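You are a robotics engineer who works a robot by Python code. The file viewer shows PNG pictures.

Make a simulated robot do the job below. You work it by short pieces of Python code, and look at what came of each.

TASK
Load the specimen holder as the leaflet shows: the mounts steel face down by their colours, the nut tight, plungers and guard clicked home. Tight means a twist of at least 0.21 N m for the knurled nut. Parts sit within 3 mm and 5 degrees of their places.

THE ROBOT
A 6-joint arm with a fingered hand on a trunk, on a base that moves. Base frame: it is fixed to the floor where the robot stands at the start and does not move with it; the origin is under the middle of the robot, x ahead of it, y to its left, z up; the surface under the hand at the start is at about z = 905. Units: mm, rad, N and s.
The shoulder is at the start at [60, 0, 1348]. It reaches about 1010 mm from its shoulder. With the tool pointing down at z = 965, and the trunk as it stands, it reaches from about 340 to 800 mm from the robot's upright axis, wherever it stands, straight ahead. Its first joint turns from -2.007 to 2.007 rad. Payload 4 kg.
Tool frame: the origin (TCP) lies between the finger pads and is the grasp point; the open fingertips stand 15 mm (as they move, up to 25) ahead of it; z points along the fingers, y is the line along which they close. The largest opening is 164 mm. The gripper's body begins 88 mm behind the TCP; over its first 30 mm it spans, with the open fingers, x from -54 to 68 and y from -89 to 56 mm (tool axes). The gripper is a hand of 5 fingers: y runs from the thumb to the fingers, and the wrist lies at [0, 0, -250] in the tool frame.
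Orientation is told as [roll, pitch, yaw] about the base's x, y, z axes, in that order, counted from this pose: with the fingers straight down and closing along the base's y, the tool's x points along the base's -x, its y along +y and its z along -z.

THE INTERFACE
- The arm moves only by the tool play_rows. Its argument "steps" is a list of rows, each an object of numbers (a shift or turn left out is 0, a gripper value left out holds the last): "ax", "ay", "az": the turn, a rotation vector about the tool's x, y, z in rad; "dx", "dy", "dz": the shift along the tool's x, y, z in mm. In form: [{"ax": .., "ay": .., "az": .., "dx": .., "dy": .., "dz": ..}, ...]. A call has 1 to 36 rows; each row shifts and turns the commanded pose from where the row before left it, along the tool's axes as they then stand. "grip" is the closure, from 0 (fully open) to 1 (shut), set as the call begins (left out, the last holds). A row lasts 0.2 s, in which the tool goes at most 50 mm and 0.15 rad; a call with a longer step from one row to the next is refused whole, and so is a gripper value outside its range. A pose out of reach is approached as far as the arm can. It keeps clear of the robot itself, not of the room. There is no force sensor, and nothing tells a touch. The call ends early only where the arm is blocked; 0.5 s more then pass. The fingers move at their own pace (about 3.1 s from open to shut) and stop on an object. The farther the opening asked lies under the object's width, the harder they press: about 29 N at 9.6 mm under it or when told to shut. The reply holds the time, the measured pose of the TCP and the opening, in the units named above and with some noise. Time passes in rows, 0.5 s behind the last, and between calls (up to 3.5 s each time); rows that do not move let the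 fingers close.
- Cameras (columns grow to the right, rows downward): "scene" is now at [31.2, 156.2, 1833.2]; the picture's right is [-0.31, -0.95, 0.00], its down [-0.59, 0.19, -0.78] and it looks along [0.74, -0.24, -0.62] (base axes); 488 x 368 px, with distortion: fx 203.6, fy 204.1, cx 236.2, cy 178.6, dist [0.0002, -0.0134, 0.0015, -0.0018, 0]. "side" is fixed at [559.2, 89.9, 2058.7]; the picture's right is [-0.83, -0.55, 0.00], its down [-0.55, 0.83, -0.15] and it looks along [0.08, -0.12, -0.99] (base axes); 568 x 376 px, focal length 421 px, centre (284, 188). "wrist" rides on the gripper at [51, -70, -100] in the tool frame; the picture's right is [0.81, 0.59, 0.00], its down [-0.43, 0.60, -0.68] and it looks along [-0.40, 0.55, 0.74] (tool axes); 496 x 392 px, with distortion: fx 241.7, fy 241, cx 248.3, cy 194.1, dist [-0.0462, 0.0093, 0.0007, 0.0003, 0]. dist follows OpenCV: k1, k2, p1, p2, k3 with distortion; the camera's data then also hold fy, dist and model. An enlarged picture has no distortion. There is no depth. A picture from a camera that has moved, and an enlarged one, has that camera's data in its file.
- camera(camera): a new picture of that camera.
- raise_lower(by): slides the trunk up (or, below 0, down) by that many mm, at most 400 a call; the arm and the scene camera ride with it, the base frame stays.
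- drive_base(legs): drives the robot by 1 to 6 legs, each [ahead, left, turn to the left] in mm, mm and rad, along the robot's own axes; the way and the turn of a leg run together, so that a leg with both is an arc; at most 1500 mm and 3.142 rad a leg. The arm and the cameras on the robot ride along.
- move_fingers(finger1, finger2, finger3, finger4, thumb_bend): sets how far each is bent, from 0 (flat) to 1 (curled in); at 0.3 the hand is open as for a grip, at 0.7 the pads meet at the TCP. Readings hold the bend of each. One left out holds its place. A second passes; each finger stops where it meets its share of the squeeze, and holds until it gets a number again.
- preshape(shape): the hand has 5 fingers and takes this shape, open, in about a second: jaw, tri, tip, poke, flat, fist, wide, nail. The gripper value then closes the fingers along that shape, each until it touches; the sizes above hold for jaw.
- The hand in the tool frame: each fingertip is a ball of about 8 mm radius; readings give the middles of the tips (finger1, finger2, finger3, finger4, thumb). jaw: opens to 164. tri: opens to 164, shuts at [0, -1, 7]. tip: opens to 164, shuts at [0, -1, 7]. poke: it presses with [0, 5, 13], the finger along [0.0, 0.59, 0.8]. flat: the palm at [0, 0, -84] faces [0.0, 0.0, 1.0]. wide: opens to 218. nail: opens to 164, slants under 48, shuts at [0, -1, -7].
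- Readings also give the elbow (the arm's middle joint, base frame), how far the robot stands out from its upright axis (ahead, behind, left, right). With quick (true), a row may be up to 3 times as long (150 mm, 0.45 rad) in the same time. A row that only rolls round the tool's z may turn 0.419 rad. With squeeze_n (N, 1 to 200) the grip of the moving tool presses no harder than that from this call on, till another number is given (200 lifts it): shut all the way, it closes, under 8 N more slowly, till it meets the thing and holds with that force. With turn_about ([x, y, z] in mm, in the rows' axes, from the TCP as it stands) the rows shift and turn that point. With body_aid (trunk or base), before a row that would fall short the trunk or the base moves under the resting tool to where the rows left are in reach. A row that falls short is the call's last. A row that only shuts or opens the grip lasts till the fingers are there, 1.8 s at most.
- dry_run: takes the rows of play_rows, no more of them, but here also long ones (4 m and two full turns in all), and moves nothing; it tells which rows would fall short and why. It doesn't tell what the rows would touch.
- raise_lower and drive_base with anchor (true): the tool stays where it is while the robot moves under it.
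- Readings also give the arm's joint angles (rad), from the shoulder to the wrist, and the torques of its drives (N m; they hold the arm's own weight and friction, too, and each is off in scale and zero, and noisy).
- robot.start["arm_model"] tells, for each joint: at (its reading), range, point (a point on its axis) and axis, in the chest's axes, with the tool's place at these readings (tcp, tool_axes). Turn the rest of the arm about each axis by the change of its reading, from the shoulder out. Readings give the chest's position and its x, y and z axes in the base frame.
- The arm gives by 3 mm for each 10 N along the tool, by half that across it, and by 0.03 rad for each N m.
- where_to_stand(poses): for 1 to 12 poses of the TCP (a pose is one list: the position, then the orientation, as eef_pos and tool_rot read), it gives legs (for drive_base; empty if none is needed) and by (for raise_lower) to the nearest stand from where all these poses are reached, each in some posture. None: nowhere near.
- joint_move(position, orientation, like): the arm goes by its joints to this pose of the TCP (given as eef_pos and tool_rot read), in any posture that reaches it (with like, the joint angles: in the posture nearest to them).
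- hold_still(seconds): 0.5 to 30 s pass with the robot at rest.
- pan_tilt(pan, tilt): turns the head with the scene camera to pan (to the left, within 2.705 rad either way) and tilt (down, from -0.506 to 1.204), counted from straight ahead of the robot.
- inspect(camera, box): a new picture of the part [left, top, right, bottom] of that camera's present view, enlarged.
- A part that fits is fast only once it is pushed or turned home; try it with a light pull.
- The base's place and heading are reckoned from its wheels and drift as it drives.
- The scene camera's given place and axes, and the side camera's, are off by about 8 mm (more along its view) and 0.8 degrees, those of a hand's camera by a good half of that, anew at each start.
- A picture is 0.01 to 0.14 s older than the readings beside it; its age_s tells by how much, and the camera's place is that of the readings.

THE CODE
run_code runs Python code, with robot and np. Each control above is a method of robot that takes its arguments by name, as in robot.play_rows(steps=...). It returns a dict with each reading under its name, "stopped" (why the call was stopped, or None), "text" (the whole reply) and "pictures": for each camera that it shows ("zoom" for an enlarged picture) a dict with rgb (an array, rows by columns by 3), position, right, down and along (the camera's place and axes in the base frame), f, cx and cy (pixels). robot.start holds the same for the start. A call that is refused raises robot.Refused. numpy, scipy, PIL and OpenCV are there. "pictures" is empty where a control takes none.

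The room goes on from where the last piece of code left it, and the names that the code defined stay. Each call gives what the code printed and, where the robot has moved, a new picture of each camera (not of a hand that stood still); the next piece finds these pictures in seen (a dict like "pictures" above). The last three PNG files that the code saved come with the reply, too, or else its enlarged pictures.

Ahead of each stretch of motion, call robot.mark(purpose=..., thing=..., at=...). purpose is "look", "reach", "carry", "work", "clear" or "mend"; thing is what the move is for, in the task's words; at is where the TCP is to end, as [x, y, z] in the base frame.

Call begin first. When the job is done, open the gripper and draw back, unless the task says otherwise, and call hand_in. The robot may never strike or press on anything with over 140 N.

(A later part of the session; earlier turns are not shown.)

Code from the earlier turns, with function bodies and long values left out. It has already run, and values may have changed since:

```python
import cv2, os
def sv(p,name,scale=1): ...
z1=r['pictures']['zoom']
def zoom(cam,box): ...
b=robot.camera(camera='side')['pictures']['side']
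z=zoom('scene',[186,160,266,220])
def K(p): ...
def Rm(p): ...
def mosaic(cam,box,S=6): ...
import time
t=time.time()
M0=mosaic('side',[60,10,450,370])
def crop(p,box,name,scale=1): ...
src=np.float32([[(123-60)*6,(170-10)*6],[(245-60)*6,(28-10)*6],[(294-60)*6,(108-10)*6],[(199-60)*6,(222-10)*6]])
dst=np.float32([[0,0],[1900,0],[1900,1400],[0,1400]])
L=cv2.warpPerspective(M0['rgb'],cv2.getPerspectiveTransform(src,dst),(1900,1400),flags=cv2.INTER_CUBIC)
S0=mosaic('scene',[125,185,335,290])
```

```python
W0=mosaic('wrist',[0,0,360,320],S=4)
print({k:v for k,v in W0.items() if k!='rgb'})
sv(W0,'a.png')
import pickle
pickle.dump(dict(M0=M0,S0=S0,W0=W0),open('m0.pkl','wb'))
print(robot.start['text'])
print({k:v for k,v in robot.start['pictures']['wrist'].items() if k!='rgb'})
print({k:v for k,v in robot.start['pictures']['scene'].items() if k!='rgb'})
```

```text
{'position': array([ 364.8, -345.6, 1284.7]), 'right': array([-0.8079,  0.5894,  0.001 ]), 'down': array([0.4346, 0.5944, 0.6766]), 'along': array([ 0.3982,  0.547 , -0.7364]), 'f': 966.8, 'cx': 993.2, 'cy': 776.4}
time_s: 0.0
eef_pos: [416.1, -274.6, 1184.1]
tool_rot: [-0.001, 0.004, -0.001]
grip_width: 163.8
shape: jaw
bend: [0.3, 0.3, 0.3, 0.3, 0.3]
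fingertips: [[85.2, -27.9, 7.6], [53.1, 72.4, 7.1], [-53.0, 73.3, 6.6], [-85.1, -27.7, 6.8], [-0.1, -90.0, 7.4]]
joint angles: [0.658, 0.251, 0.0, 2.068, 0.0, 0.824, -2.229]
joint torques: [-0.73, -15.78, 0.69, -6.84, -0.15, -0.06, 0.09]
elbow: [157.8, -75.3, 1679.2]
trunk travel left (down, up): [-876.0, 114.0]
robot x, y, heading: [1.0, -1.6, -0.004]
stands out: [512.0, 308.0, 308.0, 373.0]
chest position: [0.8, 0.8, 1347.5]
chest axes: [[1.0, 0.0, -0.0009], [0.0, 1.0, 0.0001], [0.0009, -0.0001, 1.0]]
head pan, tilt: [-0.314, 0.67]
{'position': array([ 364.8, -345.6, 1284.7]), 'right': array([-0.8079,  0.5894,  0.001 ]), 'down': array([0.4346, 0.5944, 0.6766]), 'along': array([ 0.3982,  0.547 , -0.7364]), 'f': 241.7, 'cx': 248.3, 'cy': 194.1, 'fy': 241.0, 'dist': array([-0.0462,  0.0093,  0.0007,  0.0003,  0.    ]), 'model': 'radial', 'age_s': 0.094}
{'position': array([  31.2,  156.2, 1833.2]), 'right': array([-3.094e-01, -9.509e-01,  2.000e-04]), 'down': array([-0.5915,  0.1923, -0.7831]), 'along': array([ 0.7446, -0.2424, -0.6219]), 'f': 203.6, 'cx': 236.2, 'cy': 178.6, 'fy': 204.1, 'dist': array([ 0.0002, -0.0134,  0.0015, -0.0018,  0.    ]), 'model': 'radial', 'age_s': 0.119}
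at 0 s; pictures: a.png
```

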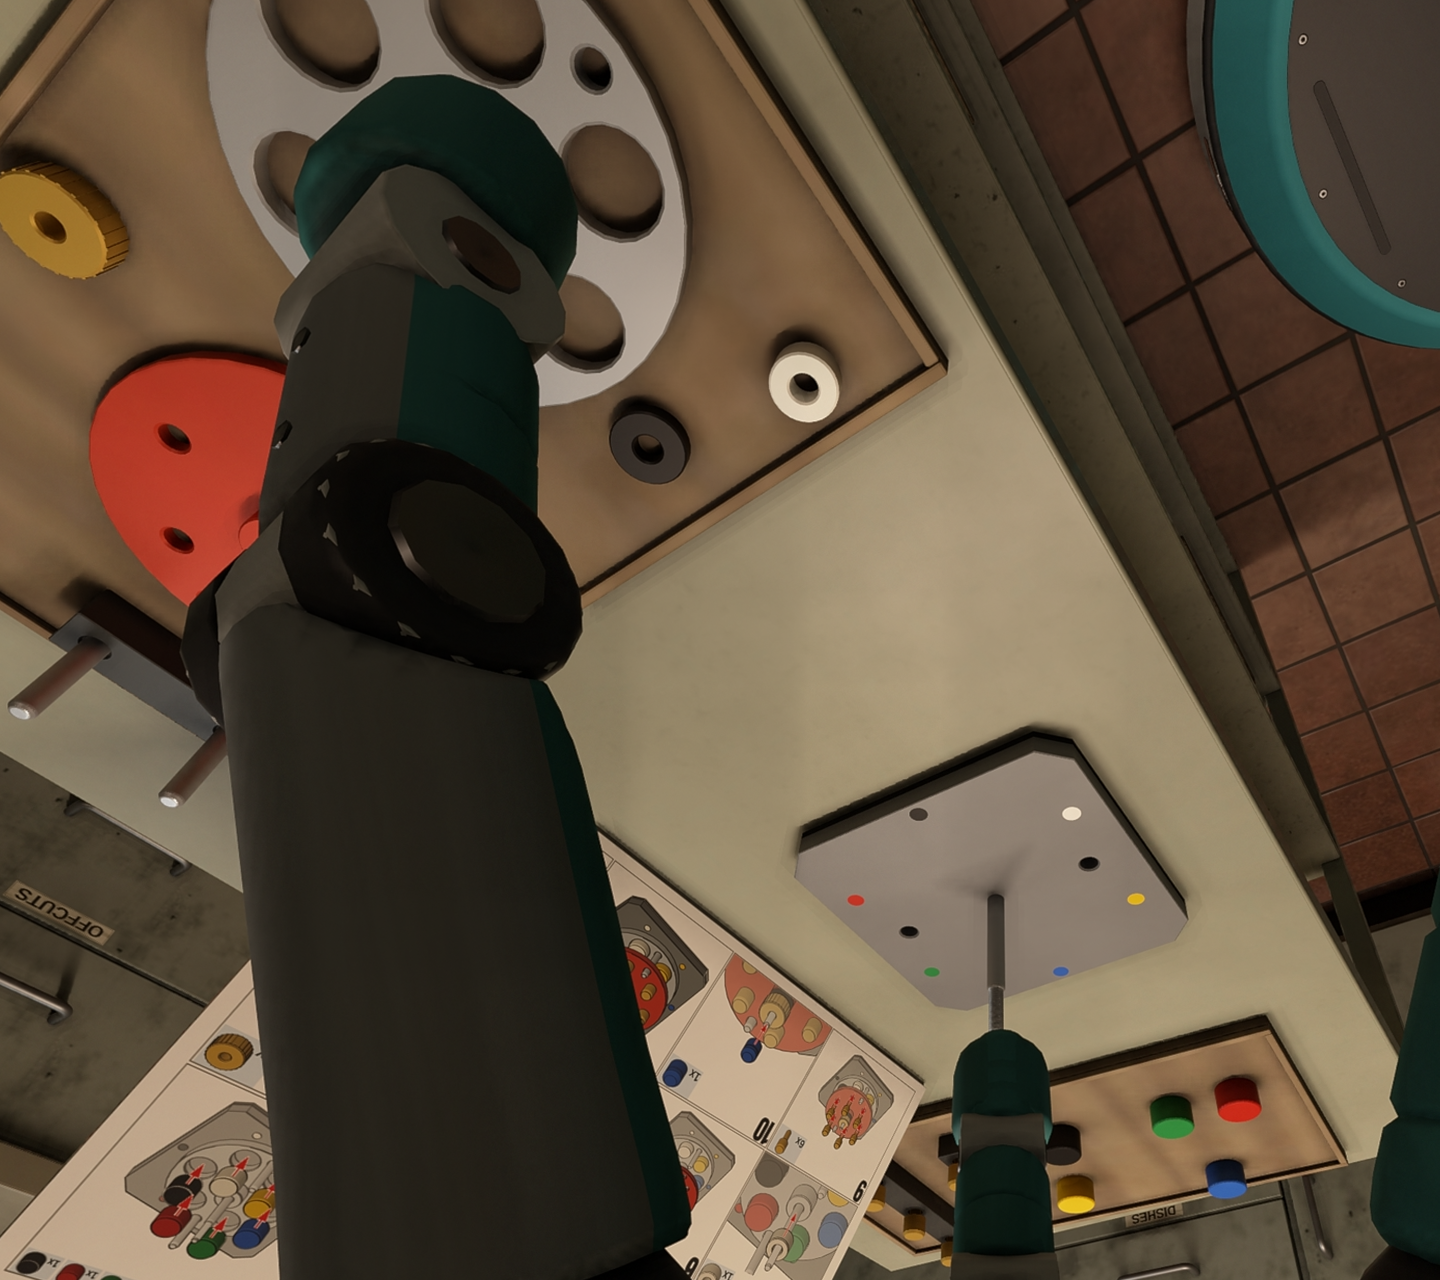

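```python
from scipy.optimize import least_squares
from scipy.spatial.transform import Rotation as Rot
np.set_printoptions(precision=2,suppress=True,linewidth=160)
def cv(off,s): return lambda x,y:((x+0.5)/s-0.5+off[0],(y+0.5)/s-0.5+off[1])
Ma,Mb,Mc=cv((1250,0),1.3),cv((130,1050),1.3),cv((1020,900),2)
Sb,Sc=cv((0,0),2),cv((450,0),2)
obs={'M':dict(dr=Mc(546,275),dk=Mc(900,334),dw=Mc(1029,670),dy=Mc(800,952),db=Mc(440,891),dg=Mc(315,551),hf=Mc(465,440),hn=Mc(880,782),stud=Mc(672,569),
  spacer=Ma(857,1087),washer=Ma(721,946),dow1=Ma(142,427),dow2=Ma(246,299),nut=Ma(747,424),cap=Ma(373,218),redhub=Ma(469,574),greyhub=Ma(925,747),
  r1=Ma(333,491),r2=Ma(413,468),r3=Ma(548,486),r4=Ma(602,607),r5=Ma(599,688),r6=Ma(519,711),r7=Ma(382,692),r8=Ma(330,570),g1=Ma(781,661),g2=Ma(1052,865),
  mr=Mb(1137,940),mg=Mb(1019,835),mb=Mb(777,1115),my=Mb(580,786),mk=Mb(816,646),mw=Mb(488,166),
  p1=Mb(527,272),p2=Mb(391,415),p3=Mb(252,559),p4=Mb(695,433),p5=Mb(559,578),p6=Mb(420,724),
  t1=Ma(918,1218),t2=Mb(1390,862),t3=Mb(921,1388),t4=Mb(51,524),t5=Ma(372,80)),
 'S':dict(dr=Sc(411,568),dk=Sc(538,685),dw=Sc(482,853),dy=Sc(281,892),db=Sc(158,756),dg=Sc(230,600),hf=Sc(325,603),hn=Sc(377,850),stud=Sc(346,589),
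  spacer=Sc(1086,770),washer=Sc(1044,634),dow1=Sc(848,127),dow2=Sc(958,108),cap=Sc(1079,161),redhub=Sc(1011,336),
  r1=Sc(958,265),r2=Sc(1017,281),r7=Sc(911,372),r8=Sc(925,299),r6=Sc(996,430),g1=Sc(1200,503),g2=Sc(1332,732),
  mr=Sb(542,925),mg=Sb(549,807),mb=Sb(240,859),my=Sb(366,593),mk=Sb(564,616),mw=Sb(679,276),
  p1=Sb(641,316),p2=Sb(502,331),p3=Sb(362,347),p4=Sb(630,443),p5=Sb(483,461),p6=Sb(335,479)),
 'W':dict(dr=(855,900),dk=(918,814),dw=(1071,813),dy=(1135,899),db=(1060,971),dg=(931,971),hf=(909,931),hn=(1088,863),spacer=(803,386),washer=(647,448),dow1=(170,800),dow2=(19,712),nut=(48,227),
  mr=(1239,1109),mg=(1173,1126),mb=(1227,1188),my=(1076,1203),g2=(591,69),r3=(177,540),r4=(174,438))}
cams0={'M':M0,'S':S0,'W':W0}
def orth(R):
    u,s,v=np.linalg.svd(R); return u@v
def proj(c,P):
    q=(np.asarray(P,float)-c['position'])@Rm(c).T
    return np.stack([c['f']*q[...,0]/q[...,2]+c['cx'],c['f']*q[...,1]/q[...,2]+c['cy']],-1)
def ray(c,uv):
    uv=np.asarray(uv,float)
    d=np.stack([(uv[...,0]-c['cx'])/c['f'],(uv[...,1]-c['cy'])/c['f'],np.ones(uv.shape[:-1])],-1)@Rm(c)
    return d/np.linalg.norm(d,axis=-1,keepdims=True)
def onz(c,uv,z):
    d=ray(c,uv); t=(z-c['position'][2])/d[...,2]
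    return c['position']+d*t[...,None]
def adj(c,x):
    o=dict(c); R=orth(Rm(c))@Rot.from_rotvec(x[3:6]).as_matrix().T
    o['position']=np.array(c['position'])+x[:3]; o['right'],o['down'],o['along']=R; return o
names=[n for n in obs['M'] if sum(n in obs[c] for c in obs)>=2]
P0=np.array([onz(M0,obs['M'][n],920) for n in names])
def res(x):
    r=[]; P=x[18:].reshape(-1,3)
    for i,k in enumerate('MSW'):
        c=adj(cams0[k],x[6*i:6*i+6])
        for j,n in enumerate(names):
            if n in obs[k]: r+=list((proj(c,P[j])-obs[k][n])/0.6)
        s=(0.55 if k=='W' else 1)
        r+=list(x[6*i:6*i+3]/(6*s))+list(x[6*i+3:6*i+6]/(0.009*s))
    zz=np.array([P[names.index(n),2] for n in ['dr','dk','dw','dy','db','dg']]); r+=list((zz-zz.mean())/0.1)
    zz=np.array([P[names.index(n),2] for n in ['mr','mk','mw','my','mb','mg']]); r+=list((zz-zz.mean())/0.3)
    zz=np.array([P[names.index(n),2] for n in ['p1','p2','p3','p4','p5','p6']]); r+=list((zz-zz.mean())/0.3)
    return np.array(r)
s=least_squares(res,np.r_[np.zeros(18),P0.ravel()],loss='soft_l1',x_scale='jac')
print(s.cost); print(s.x[:18].reshape(3,6)*[1,1,1,57.3,57.3,57.3])
PT={n:s.x[18:].reshape(-1,3)[j] for j,n in enumerate(names)}
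C={k:adj(cams0[k],s.x[6*i:6*i+6]) for i,k in enumerate('MSW')}
for n in names: print(n,PT[n],[ (k,np.round(proj(C[k],PT[n])-obs[k][n],1).tolist()) for k in 'MSW' if n in obs[k]])
```

```text
167.70376183418153
[[ 2.81  9.67 -0.42 -0.11 -0.18  0.28]
 [ 2.96  1.37 -5.88 -0.06 -0.14  0.22]
 [-1.79 -2.41  1.54  0.29 -0.11 -0.06]]
dr [686.39 -41.29 920.14] [('M', [-0.2, -0.0]), ('S', [0.3, -0.1]), ('W', [0.2, -0.1])]
dk [611.62 -74.81 920.14] [('M', [-0.1, -0.0]), ('S', [0.0, 0.1]), ('W', [0.0, -0.0])]
dw [545.15 -26.87 920.13] [('M', [0.2, 0.2]), ('S', [-0.1, -0.6]), ('W', [-0.0, -0.0])]
dy [553.41  54.68 920.14] [('M', [-0.3, 0.2]), ('S', [0.3, -0.5]), ('W', [0.2, -0.7])]
db [628.05  88.07 920.14] [('M', [-0.2, 0.0]), ('S', [0.1, -0.2]), ('W', [0.2, -0.3])]
dg [694.54  40.24 920.12] [('M', [-0.0, -0.2]), ('S', [0.3, -0.1]), ('W', [0.4, 0.5])]
hf [680.43   0.5  919.48] [('M', [-0.0, 0.3]), ('S', [0.3, 0.1]), ('W', [-0.4, 0.1])]
hn [559.39  12.88 919.51] [('M', [-0.2, 0.1]), ('S', [0.3, -0.3]), ('W', [0.2, -0.1])]
stud [ 619.98    6.72 1010.12] [('M', [0.1, -0.1]), ('S', [-0.2, 0.0])]
spacer [ 501.98 -277.24  921.57] [('M', [0.1, 0.0]), ('S', [-0.0, 0.8]), ('W', [-0.3, 0.2])]
washer [ 569.68 -295.31  918.25] [('M', [0.1, 0.1]), ('S', [-0.3, -0.2]), ('W', [-0.1, -0.1])]
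dow1 [ 836.85 -321.27  976.35] [('M', [-0.1, 0.2]), ('S', [0.1, 0.1]), ('W', [-0.2, 0.0])]
dow2 [ 832.86 -381.22  976.59] [('M', [0.1, -0.3]), ('S', [0.0, -0.3]), ('W', [0.3, -0.0])]
nut [ 666.64 -464.76  925.01] [('M', [-0.1, 0.4]), ('W', [-0.2, -0.0])]
cap [ 824.43 -456.73  924.44] [('M', [-0.2, 0.1]), ('S', [0.7, -0.2])]
redhub [ 718.94 -357.34  932.15] [('M', [0.0, -0.0]), ('S', [-0.1, 0.0])]
r1 [ 779.24 -361.38  920.33] [('M', [0.1, -0.1]), ('S', [-0.3, 0.1])]
r2 [ 759.65 -384.71  920.97] [('M', [-0.0, 0.0]), ('S', [0.1, -0.0])]
r3 [ 705.79 -380.61  969.7 ] [('M', [-0.1, 9.8]), ('W', [-0.5, -0.0])]
r4 [ 692.99 -403.35  941.72] [('M', [0.2, -82.3]), ('W', [0.5, 0.0])]
r6 [ 677.3  -328.59  920.01] [('M', [0.1, -0.1]), ('S', [-0.5, 0.1])]
r7 [ 722.55 -307.14  919.61] [('M', [0.0, -0.0]), ('S', [-0.0, 0.0])]
r8 [ 763.63 -335.46  919.87] [('M', [-0.0, 0.0]), ('S', [0.1, -0.0])]
g1 [ 608.38 -396.15  922.54] [('M', [0.1, -0.1]), ('S', [-0.4, 0.1])]
g2 [ 487.03 -385.75  921.18] [('M', [-0.0, -0.3]), ('S', [0.1, 0.1]), ('W', [0.2, 0.0])]
mr [608.92 297.32 930.68] [('M', [0.0, -0.6]), ('S', [-0.5, 1.1]), ('W', [0.0, 0.3])]
mg [661.17 291.38 930.62] [('M', [0.2, -0.2]), ('S', [-0.5, 0.3]), ('W', [-0.3, 0.6])]
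mb [675.67 409.85 930.72] [('M', [0.0, 0.1]), ('S', [-0.1, -0.3]), ('W', [-0.0, -0.4])]
my [793.   360.4  930.65] [('M', [-0.0, 0.3]), ('S', [0.4, -0.0]), ('W', [-0.3, 0.1])]
mk [754.15 278.72 930.67] [('M', [-0.0, 0.0]), ('S', [0.0, -0.0])]
mw [943.64 209.33 930.71] [('M', [-0.2, 0.1]), ('S', [0.5, 0.3])]
p1 [904.57 228.97 949.98] [('M', [0.2, 0.0]), ('S', [-0.3, -0.7])]
p2 [914.03 292.98 950.04] [('M', [-0.0, 0.0]), ('S', [0.0, -0.0])]
p3 [923.95 356.95 950.03] [('M', [0.0, -0.0]), ('S', [-0.1, -0.1])]
p4 [825.64 241.09 950.06] [('M', [0.0, -0.1]), ('S', [-0.2, 0.1])]
p5 [835.11 305.12 950.08] [('M', [-0.1, -0.0]), ('S', [0.1, 0.3])]
p6 [845.06 369.06 950.06] [('M', [-0.0, -0.1]), ('S', [-0.0, 0.1])]
at 0 s; pictures: none, as the robot has not moved
```

```python
obs['W']['r3']=(174,438); obs['W']['r2']=(177,540); del obs['W']['r4']
names=[n for n in obs['M'] if sum(n in obs[c] for c in obs)>=2]
P0=np.array([onz(M0,obs['M'][n],920) for n in names])
s=least_squares(res,np.r_[np.zeros(18),P0.ravel()],loss='soft_l1',x_scale='jac')
print(s.cost); print(s.x[:18].reshape(3,6)*[1,1,1,57.3,57.3,57.3])
PT={n:s.x[18:].reshape(-1,3)[j] for j,n in enumerate(names)}
C={k:adj(cams0[k],s.x[6*i:6*i+6]) for i,k in enumerate('MSW')}
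for n in names: print(n,PT[n])
def rectify(c,x0,x1,y0,y1,z,ppm=4):
    # top view: x up, y left
    xs=x1-np.arange(int((x1-x0)*ppm))/ppm; ys=y1-np.arange(int((y1-y0)*ppm))/ppm
    P=np.stack(np.broadcast_arrays(xs[:,None],ys[None,:],z),-1)
    uv=proj(c,P).astype(np.float32)
    return cv2.remap(c['rgb'],uv[...,0],uv[...,1],cv2.INTER_CUBIC)
im=rectify(C['M'],380,1080,-560,560,908,1.5)
for x in range(400,1080,100): cv2.line(im,(0,int((1080-x)*1.5)),(im.shape[1],int((1080-x)*1.5)),(0,255,255),1); cv2.putText(im,str(x),(0,int((1080-x)*1.5)),0,0.6,(0,255,255),2)
for y in range(-500,560,100): cv2.line(im,(int((560-y)*1.5),0),(int((560-y)*1.5),im.shape[0]),(0,255,255),1); cv2.putText(im,str(y),(int((560-y)*1.5),20),0,0.6,(0,255,255),2)
sv(im,'a.png')
S1=mosaic('scene',[120,270,300,365],S=3); sv(S1,'b.png',2.5)
```

```text
16.396716388545173
[[ 2.79  9.26 -0.28 -0.09 -0.17  0.28]
 [ 3.24  1.19 -5.52 -0.04 -0.12  0.22]
 [-1.87 -2.28  1.43  0.28 -0.13 -0.06]]
dr [686.36 -41.26 920.13]
dk [611.59 -74.79 920.13]
dw [545.12 -26.85 920.12]
dy [553.39  54.7  920.14]
db [628.03  88.1  920.13]
dg [694.51  40.27 920.11]
hf [680.4    0.52 919.48]
hn [559.36  12.9  919.49]
stud [ 619.96    6.71 1010.15]
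spacer [ 501.94 -277.19  921.65]
washer [ 569.64 -295.24  918.32]
dow1 [ 836.76 -321.19  976.44]
dow2 [ 832.76 -381.12  976.7 ]
nut [ 666.58 -464.63  925.12]
cap [ 824.42 -456.77  924.23]
redhub [ 718.91 -357.36  932.02]
r1 [ 779.23 -361.41  920.16]
r2 [ 759.97 -385.45  919.58]
r3 [ 715.01 -407.06  918.93]
r6 [ 677.27 -328.6   919.9 ]
r7 [ 722.53 -307.16  919.48]
r8 [ 763.61 -335.48  919.71]
g1 [ 608.34 -396.14  922.45]
g2 [ 486.99 -385.65  921.29]
mr [608.92 297.39 930.6 ]
mg [661.18 291.45 930.54]
mb [675.69 409.96 930.64]
my [793.04 360.49 930.58]
mk [754.18 278.78 930.6 ]
mw [943.7  209.37 930.63]
p1 [904.63 229.01 949.87]
p2 [914.11 293.05 949.93]
p3 [924.04 357.03 949.93]
p4 [825.69 241.13 949.95]
p5 [835.17 305.19 949.97]
p6 [845.13 369.15 949.96]
at 0 s; pictures: a.png, b.png
```

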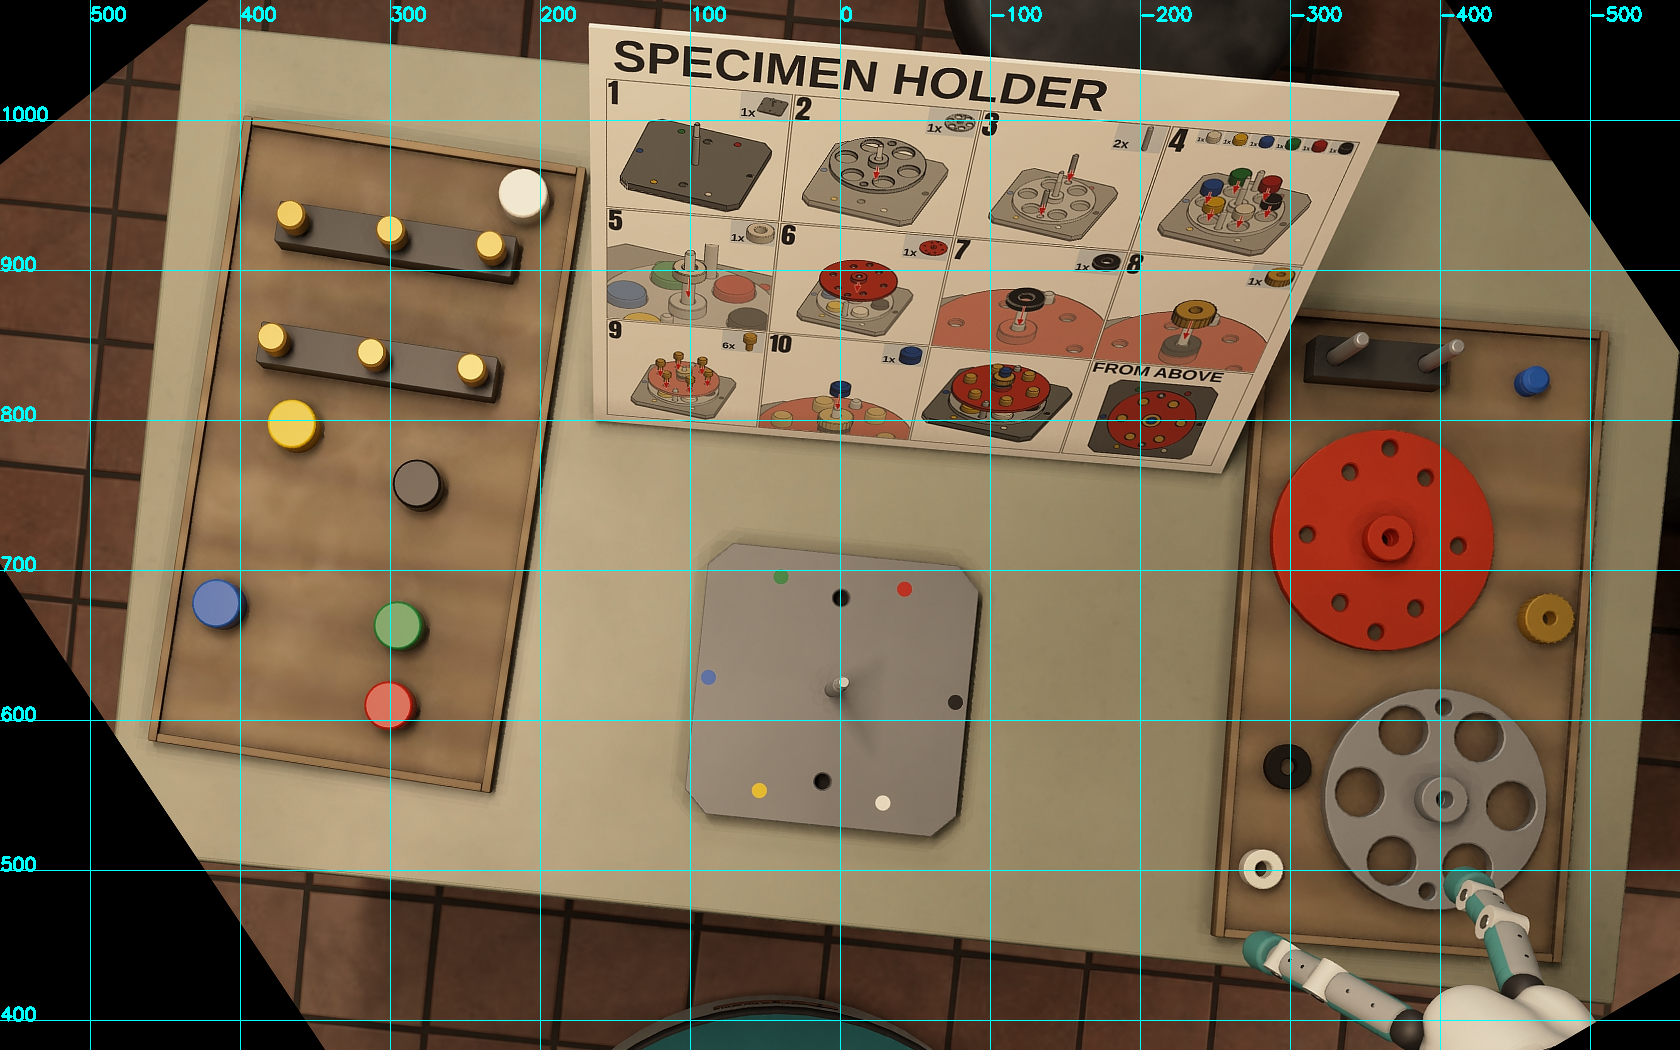

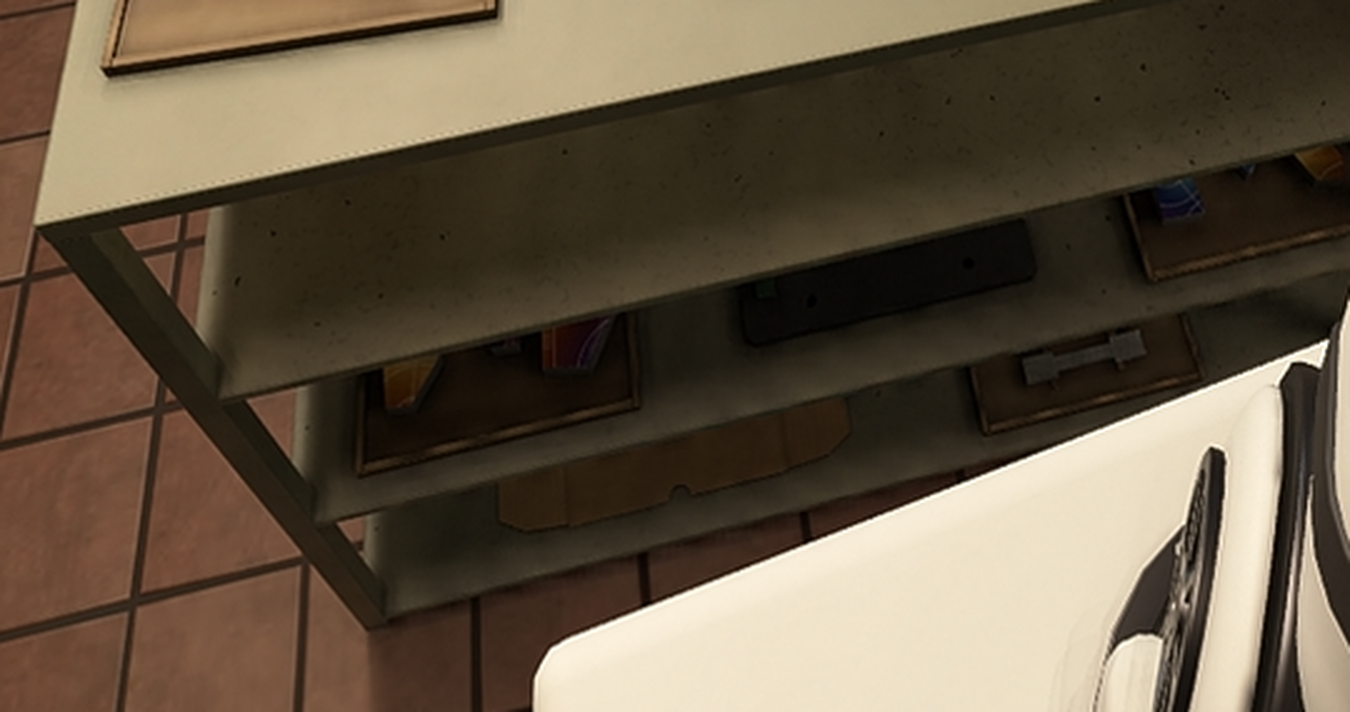

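```python
from scipy.ndimage import map_coordinates, gaussian_filter
def tri(obsl):
    A=np.zeros((3,3)); b=np.zeros(3)
    for c,uv in obsl:
        d=ray(c,uv); Mx=np.eye(3)-np.outer(d,d); A+=Mx; b+=Mx@c['position']
    return np.linalg.solve(A,b)
Z1=dict(z1); 
dS=s.x[6:12]; Z1a=adj(z1,dS)
def rp(px,py): # pixel of rectified -> side pixel
    return proj(C['M'],[1080-py/1.5,560-px/1.5,908])
for nm,a,b in [('TL',(589,24),(36,55)),('TR',(1399,92),(424,33)),('BR',(1222,473),(448,291)),('BL',(594,420),(79,357))]:
    print(nm,tri([(C['M'],rp(*a)),(Z1a,b)]))
print('table corner far-left',tri([(C['M'],rp(188,26)),(C['S'],Sb(219,249))]))
print('table near-left',onz(adj(S1,dS),cv((0,0),2.5)(38,224),907))
def circ(P,r,n=90,a0=0,a1=360,ax=None):
    a=np.radians(np.linspace(a0,a1,n)); 
    D=np.stack([np.cos(a),np.sin(a),0*a],-1)
    if ax is not None:
        ax=np.array(ax,float); ax/=np.linalg.norm(ax); v=np.cross([0,0,1],ax); sn=np.linalg.norm(v)
        if sn>1e-9: D=Rot.from_rotvec(v/sn*np.arctan2(sn,ax[2])).apply(D)
    return np.asarray(P,float)+r*D
def edges(c,P,r,w=4,a0=0,a1=360,n=72,thr=3,ax=None):
    if '_f' not in c: c['_f']=gaussian_filter(c['rgb'].astype(np.float32),(0.7,0.7,0))
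    uv=proj(c,circ(P,r,n,a0,a1,ax)); t=np.gradient(uv,axis=0); t/=np.linalg.norm(t,axis=1,keepdims=True); nn=np.stack([t[:,1],-t[:,0]],-1)
    ss=np.arange(-w-0.5,w+0.51,0.25); Q=uv[:,None]+nn[:,None]*ss[None,:,None]
    v=np.stack([map_coordinates(c['_f'][...,k],[Q[...,1],Q[...,0]],order=1,mode='nearest') for k in range(3)],-1)
    g=np.linalg.norm(v[:,4:]-v[:,:-4],axis=-1); s2=ss[2:-2]
    out=[]; H,W=c['rgb'].shape[:2]
    for i in range(n):
        j=np.argmax(g[i])
        if 0<j<len(s2)-1 and g[i,j]>thr and 3<uv[i,0]<W-3 and 3<uv[i,1]<H-3:
            m=(g[i]>0.7*g[i,j])&(np.abs(s2-s2[j])<=1.5); wv=(g[i]-0.7*g[i,j])*m
            out.append(uv[i]+nn[i]*(wv@s2)/wv.sum())
    return np.array(out).reshape(-1,2)
def cdist(c,E,P,r,ax=None):
    # approx signed pixel distance from edge points to the projected circle
    if len(E)==0: return np.zeros(0)
    P=np.asarray(P,float); n=np.array([0,0,1.]) if ax is None else np.array(ax,float)/np.linalg.norm(ax)
    def F(E):
        d=ray(c,E); t=((P-c['position'])@n)/(d@n); X=c['position']+d*t[:,None]
        return np.linalg.norm(X-P,axis=1)-r
    f=F(E); g=np.hypot(F(E+[0.5,0])-f,F(E+[0,0.5])-f)*2
    return f/g
def fitc(views,P,r,free='xyzr',ws=(5,3,2),verbose=False):
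    x=np.r_[P,r].astype(float); idx=['xyzr'.index(k) for k in free]
    for w in ws:
        Es=[edges(v[0],x[:3],x[3],w,*v[1:]) if isinstance(v,tuple) else edges(v,x[:3],x[3],w) for v in views]
        def f(y):
            z=x.copy(); z[idx]=y
            return np.concatenate([cdist(v[0] if isinstance(v,tuple) else v,E,z[:3],z[3]) for v,E in zip(views,Es)])
        so=least_squares(f,x[idx],loss='cauchy',f_scale=0.5); x[idx]=so.x
    if verbose: print('n',[len(E) for E in Es],'med',np.median(np.abs(so.fun)).round(2))
    return x
def overlay(c,circs,box=None,scale=3,pts=(),name=None,pad=25):
    if box is None:
        U=np.concatenate([proj(c,circ(x[:3],x[3])) for x in circs]); box=[U[:,0].min()-pad,U[:,1].min()-pad,U[:,0].max()+pad,U[:,1].max()+pad]
    H,W=c['rgb'].shape[:2]
    x0,y0,x1,y1=int(max(box[0],0)),int(max(box[1],0)),int(min(box[2],W)),int(min(box[3],H))
    im=cv2.resize(c['rgb'][y0:y1,x0:x1],None,fx=scale,fy=scale,interpolation=cv2.INTER_CUBIC)
    for x in circs:
        U=(proj(c,circ(x[:3],x[3],49,ax=x[4:7] if len(x)>4 else None))-[x0,y0]+0.5)*scale-0.5
        for u in U: cv2.circle(im,(int(u[0]*16),int(u[1]*16)),16,(0,255,255),-1,cv2.LINE_AA,4)
    for p in pts:
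        u=(proj(c,p)-[x0,y0]+0.5)*scale-0.5; cv2.drawMarker(im,(int(round(u[0])),int(round(u[1]))),(255,0,255),cv2.MARKER_CROSS,14,1)
    if name: sv(im,name)
    return im
def tile(ims,cols,name=None):
    h=max(i.shape[0] for i in ims); w=max(i.shape[1] for i in ims); rows=(len(ims)+cols-1)//cols
    o=np.zeros((h*rows,w*cols,3),np.uint8)
    for k,i in enumerate(ims): o[k//cols*h:k//cols*h+i.shape[0],k%cols*w:k%cols*w+i.shape[1]]=i
    if name: sv(o,name)
    return o
zf=910
hyp=dict(mr=[(930.6,15),(929.6,16),(zf,16)],spacer=[(921.6,14),(921.6,5.5),(zf,14)],washer=[(918.3,15),(918.3,5.5),(zf,15)],nut=[(925,17),(925,4.5),(zf,17)],cap=[(924.2,7),(922.5,9),(zf,9)],dow1=[(976.4,3.5),(975,5),(930,5),(930,6)],p4=[(950,7.5),(948.5,9),(935,9)])
ims=[]
for n,h in hyp.items():
    for k in 'MSW':
        try: ims.append(overlay(C[k],[np.r_[PT[n][:2],z,r] for z,r in h],scale=3 if k!='S' else 4,pad=12)[:420,:420])
        except Exception as e: ims.append(np.zeros((10,10,3),np.uint8))
tile(ims[:12],3,'a.png'); tile(ims[12:],3,'b.png');
```

```text
TL [ 928.84  147.98 1217.47]
TR [ 916.63 -268.08 1164.83]
BR [ 764.58 -254.31  908.64]
BL [799.85 163.79 908.63]
table corner far-left [1064.96  437.13  902.95]
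table near-left [510.76 490.07 907.  ]
at 0 s; pictures: a.png, b.png
```

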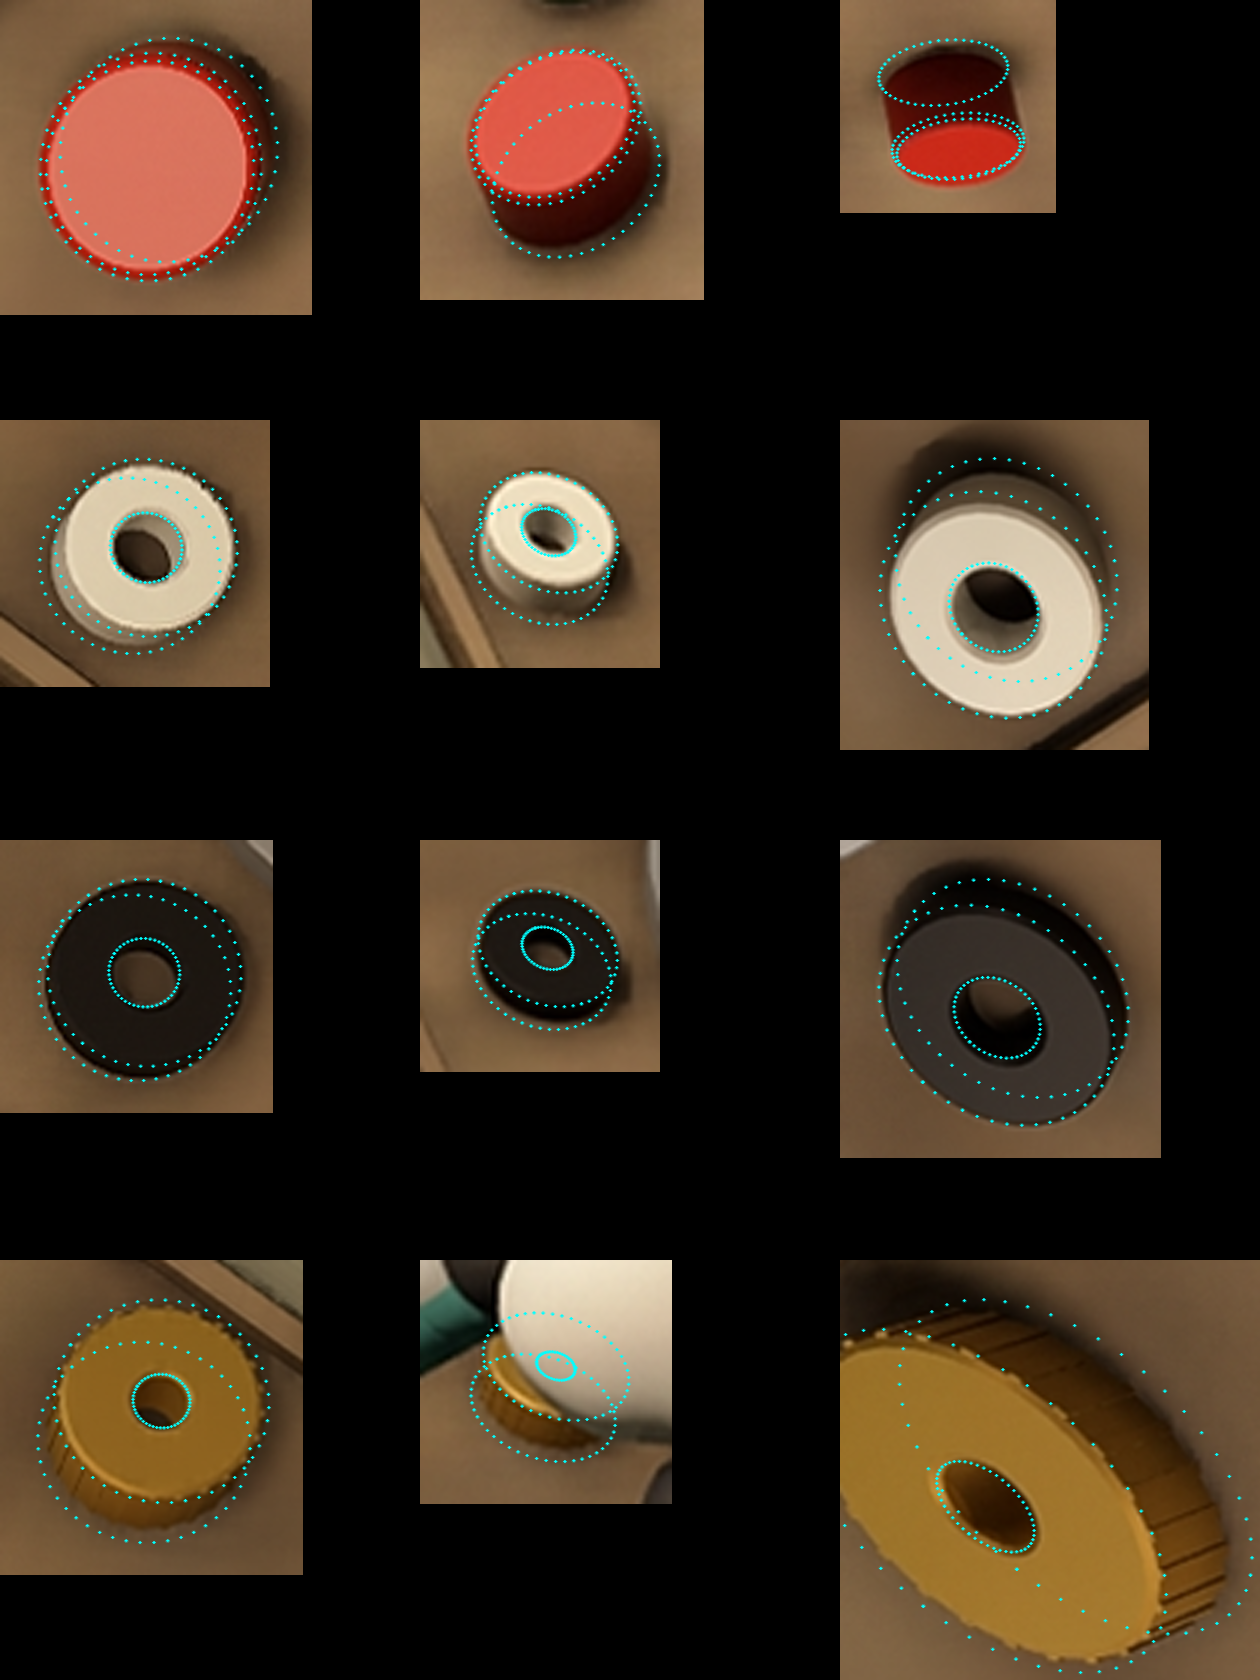

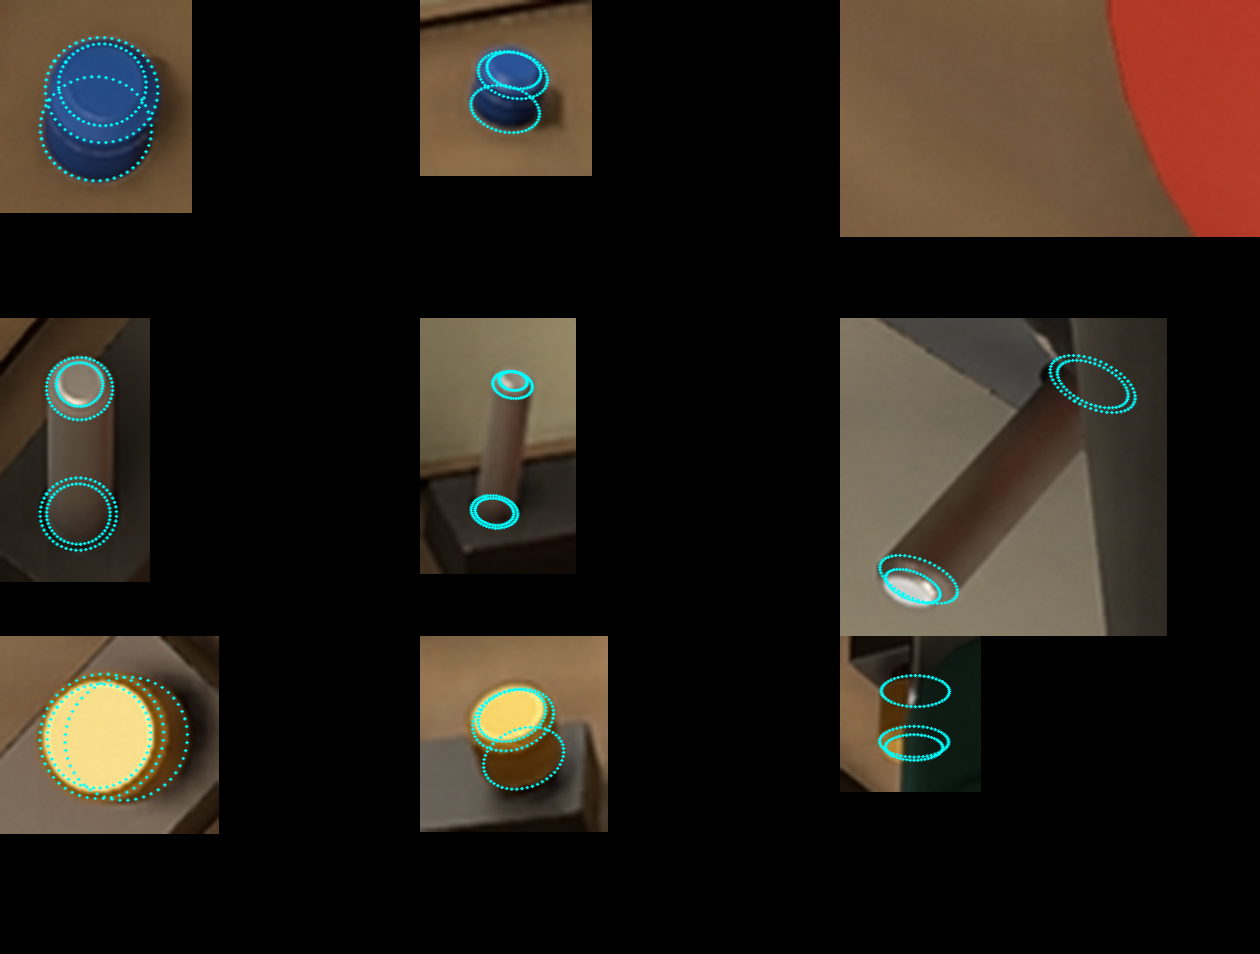

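```python
H1=adj(mosaic('side',[385,70,505,200]),s.x[0:6]); sv(H1,'a.png',2)
H2=adj(mosaic('scene',[275,150,350,260]),dS); sv(H2,'b.png',2)
S1a=adj(S1,dS)
print('leg foot',onz(S1a,cv((0,0),2.5)(368,628),0),onz(S1a,cv((0,0),2.5)(386,622),0))
V=[C['M'],C['S']]
gc=onz(C['M'],obs['M']['greyhub'],933.5); print(gc)
print('grey rim top',fitc([C['M']],[547.6,-391,921.5],71,'xyr',verbose=True))
for n,uv in dict(k1=(862,638),k2=(998,660),k4=(970,887),k5=(832,867),k6=(778,743)).items():
    print(n,fitc([C['M']],onz(C['M'],Ma(*uv),921.5),16.5,'xyr',verbose=True))
print('g1',fitc(V,PT['g1'],6,verbose=True),'g2',fitc(V+[C['W']],PT['g2'],6,verbose=True))
print('red rim',fitc(V,[718.9,-357.3,919.7],72,verbose=True))
print('red hub',fitc(V,PT['redhub'],14,verbose=True), fitc(V,PT['redhub'],5.5,verbose=True))
for n in ['hf','hn']: print(n,fitc(V+[C['W']],PT[n],6,verbose=True))
for n in ['dr','dk','dw','dy','db','dg']: print(n,fitc(V+[C['W']],PT[n],5,verbose=True))
```

```text
leg foot [514.61 492.25   0.  ] [513.94 476.11   0.  ]
[ 548.12 -392.51  933.5 ]
n [67] med 0.2
grey rim top [ 547.72 -390.99  921.5    72.68]
n [72] med 0.21
k1 [ 588.47 -419.47  921.5    16.37]
n [72] med 0.18
k2 [ 543.13 -440.44  921.5    16.37]
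n [72] med 0.18
k4 [ 506.93 -361.86  921.5    16.38]
n [72] med 0.2
k5 [ 552.22 -340.86  921.5    16.39]
n [72] med 0.14
k6 [ 592.98 -369.64  921.5    16.38]
n [72, 72] med 0.2
n [70, 72, 62] med 0.23
g1 [ 608.28 -395.96  921.94    5.62] g2 [ 486.86 -385.56  920.83    5.45]
n [72, 62] med 0.14
red rim [ 718.68 -357.21  919.72   72.69]
n [72, 72] med 0.15
n [72, 72] med 0.19
red hub [ 718.54 -356.86  931.73   14.72] [ 718.74 -357.08  931.63    5.62]
n [58, 72, 71] med 0.23
hf [680.4    0.86 919.19   5.4 ]
n [68, 72, 70] med 0.31
hn [559.5   13.25 919.18   5.47]
n [72, 72, 72] med 0.13
dr [686.22 -41.18 920.12   4.86]
n [72, 72, 72] med 0.1
dk [611.53 -74.75 920.14   4.9 ]
n [72, 72, 72] med 0.17
dw [545.06 -26.83 920.22   5.  ]
n [72, 72, 72] med 0.22
dy [553.3   54.66 920.33   4.97]
n [72, 72, 72] med 0.18
db [627.98  88.19 920.32   4.88]
n [72, 72, 72] med 0.16
dg [694.41  40.33 920.18   4.88]
at 0 s; pictures: a.png, b.png
```

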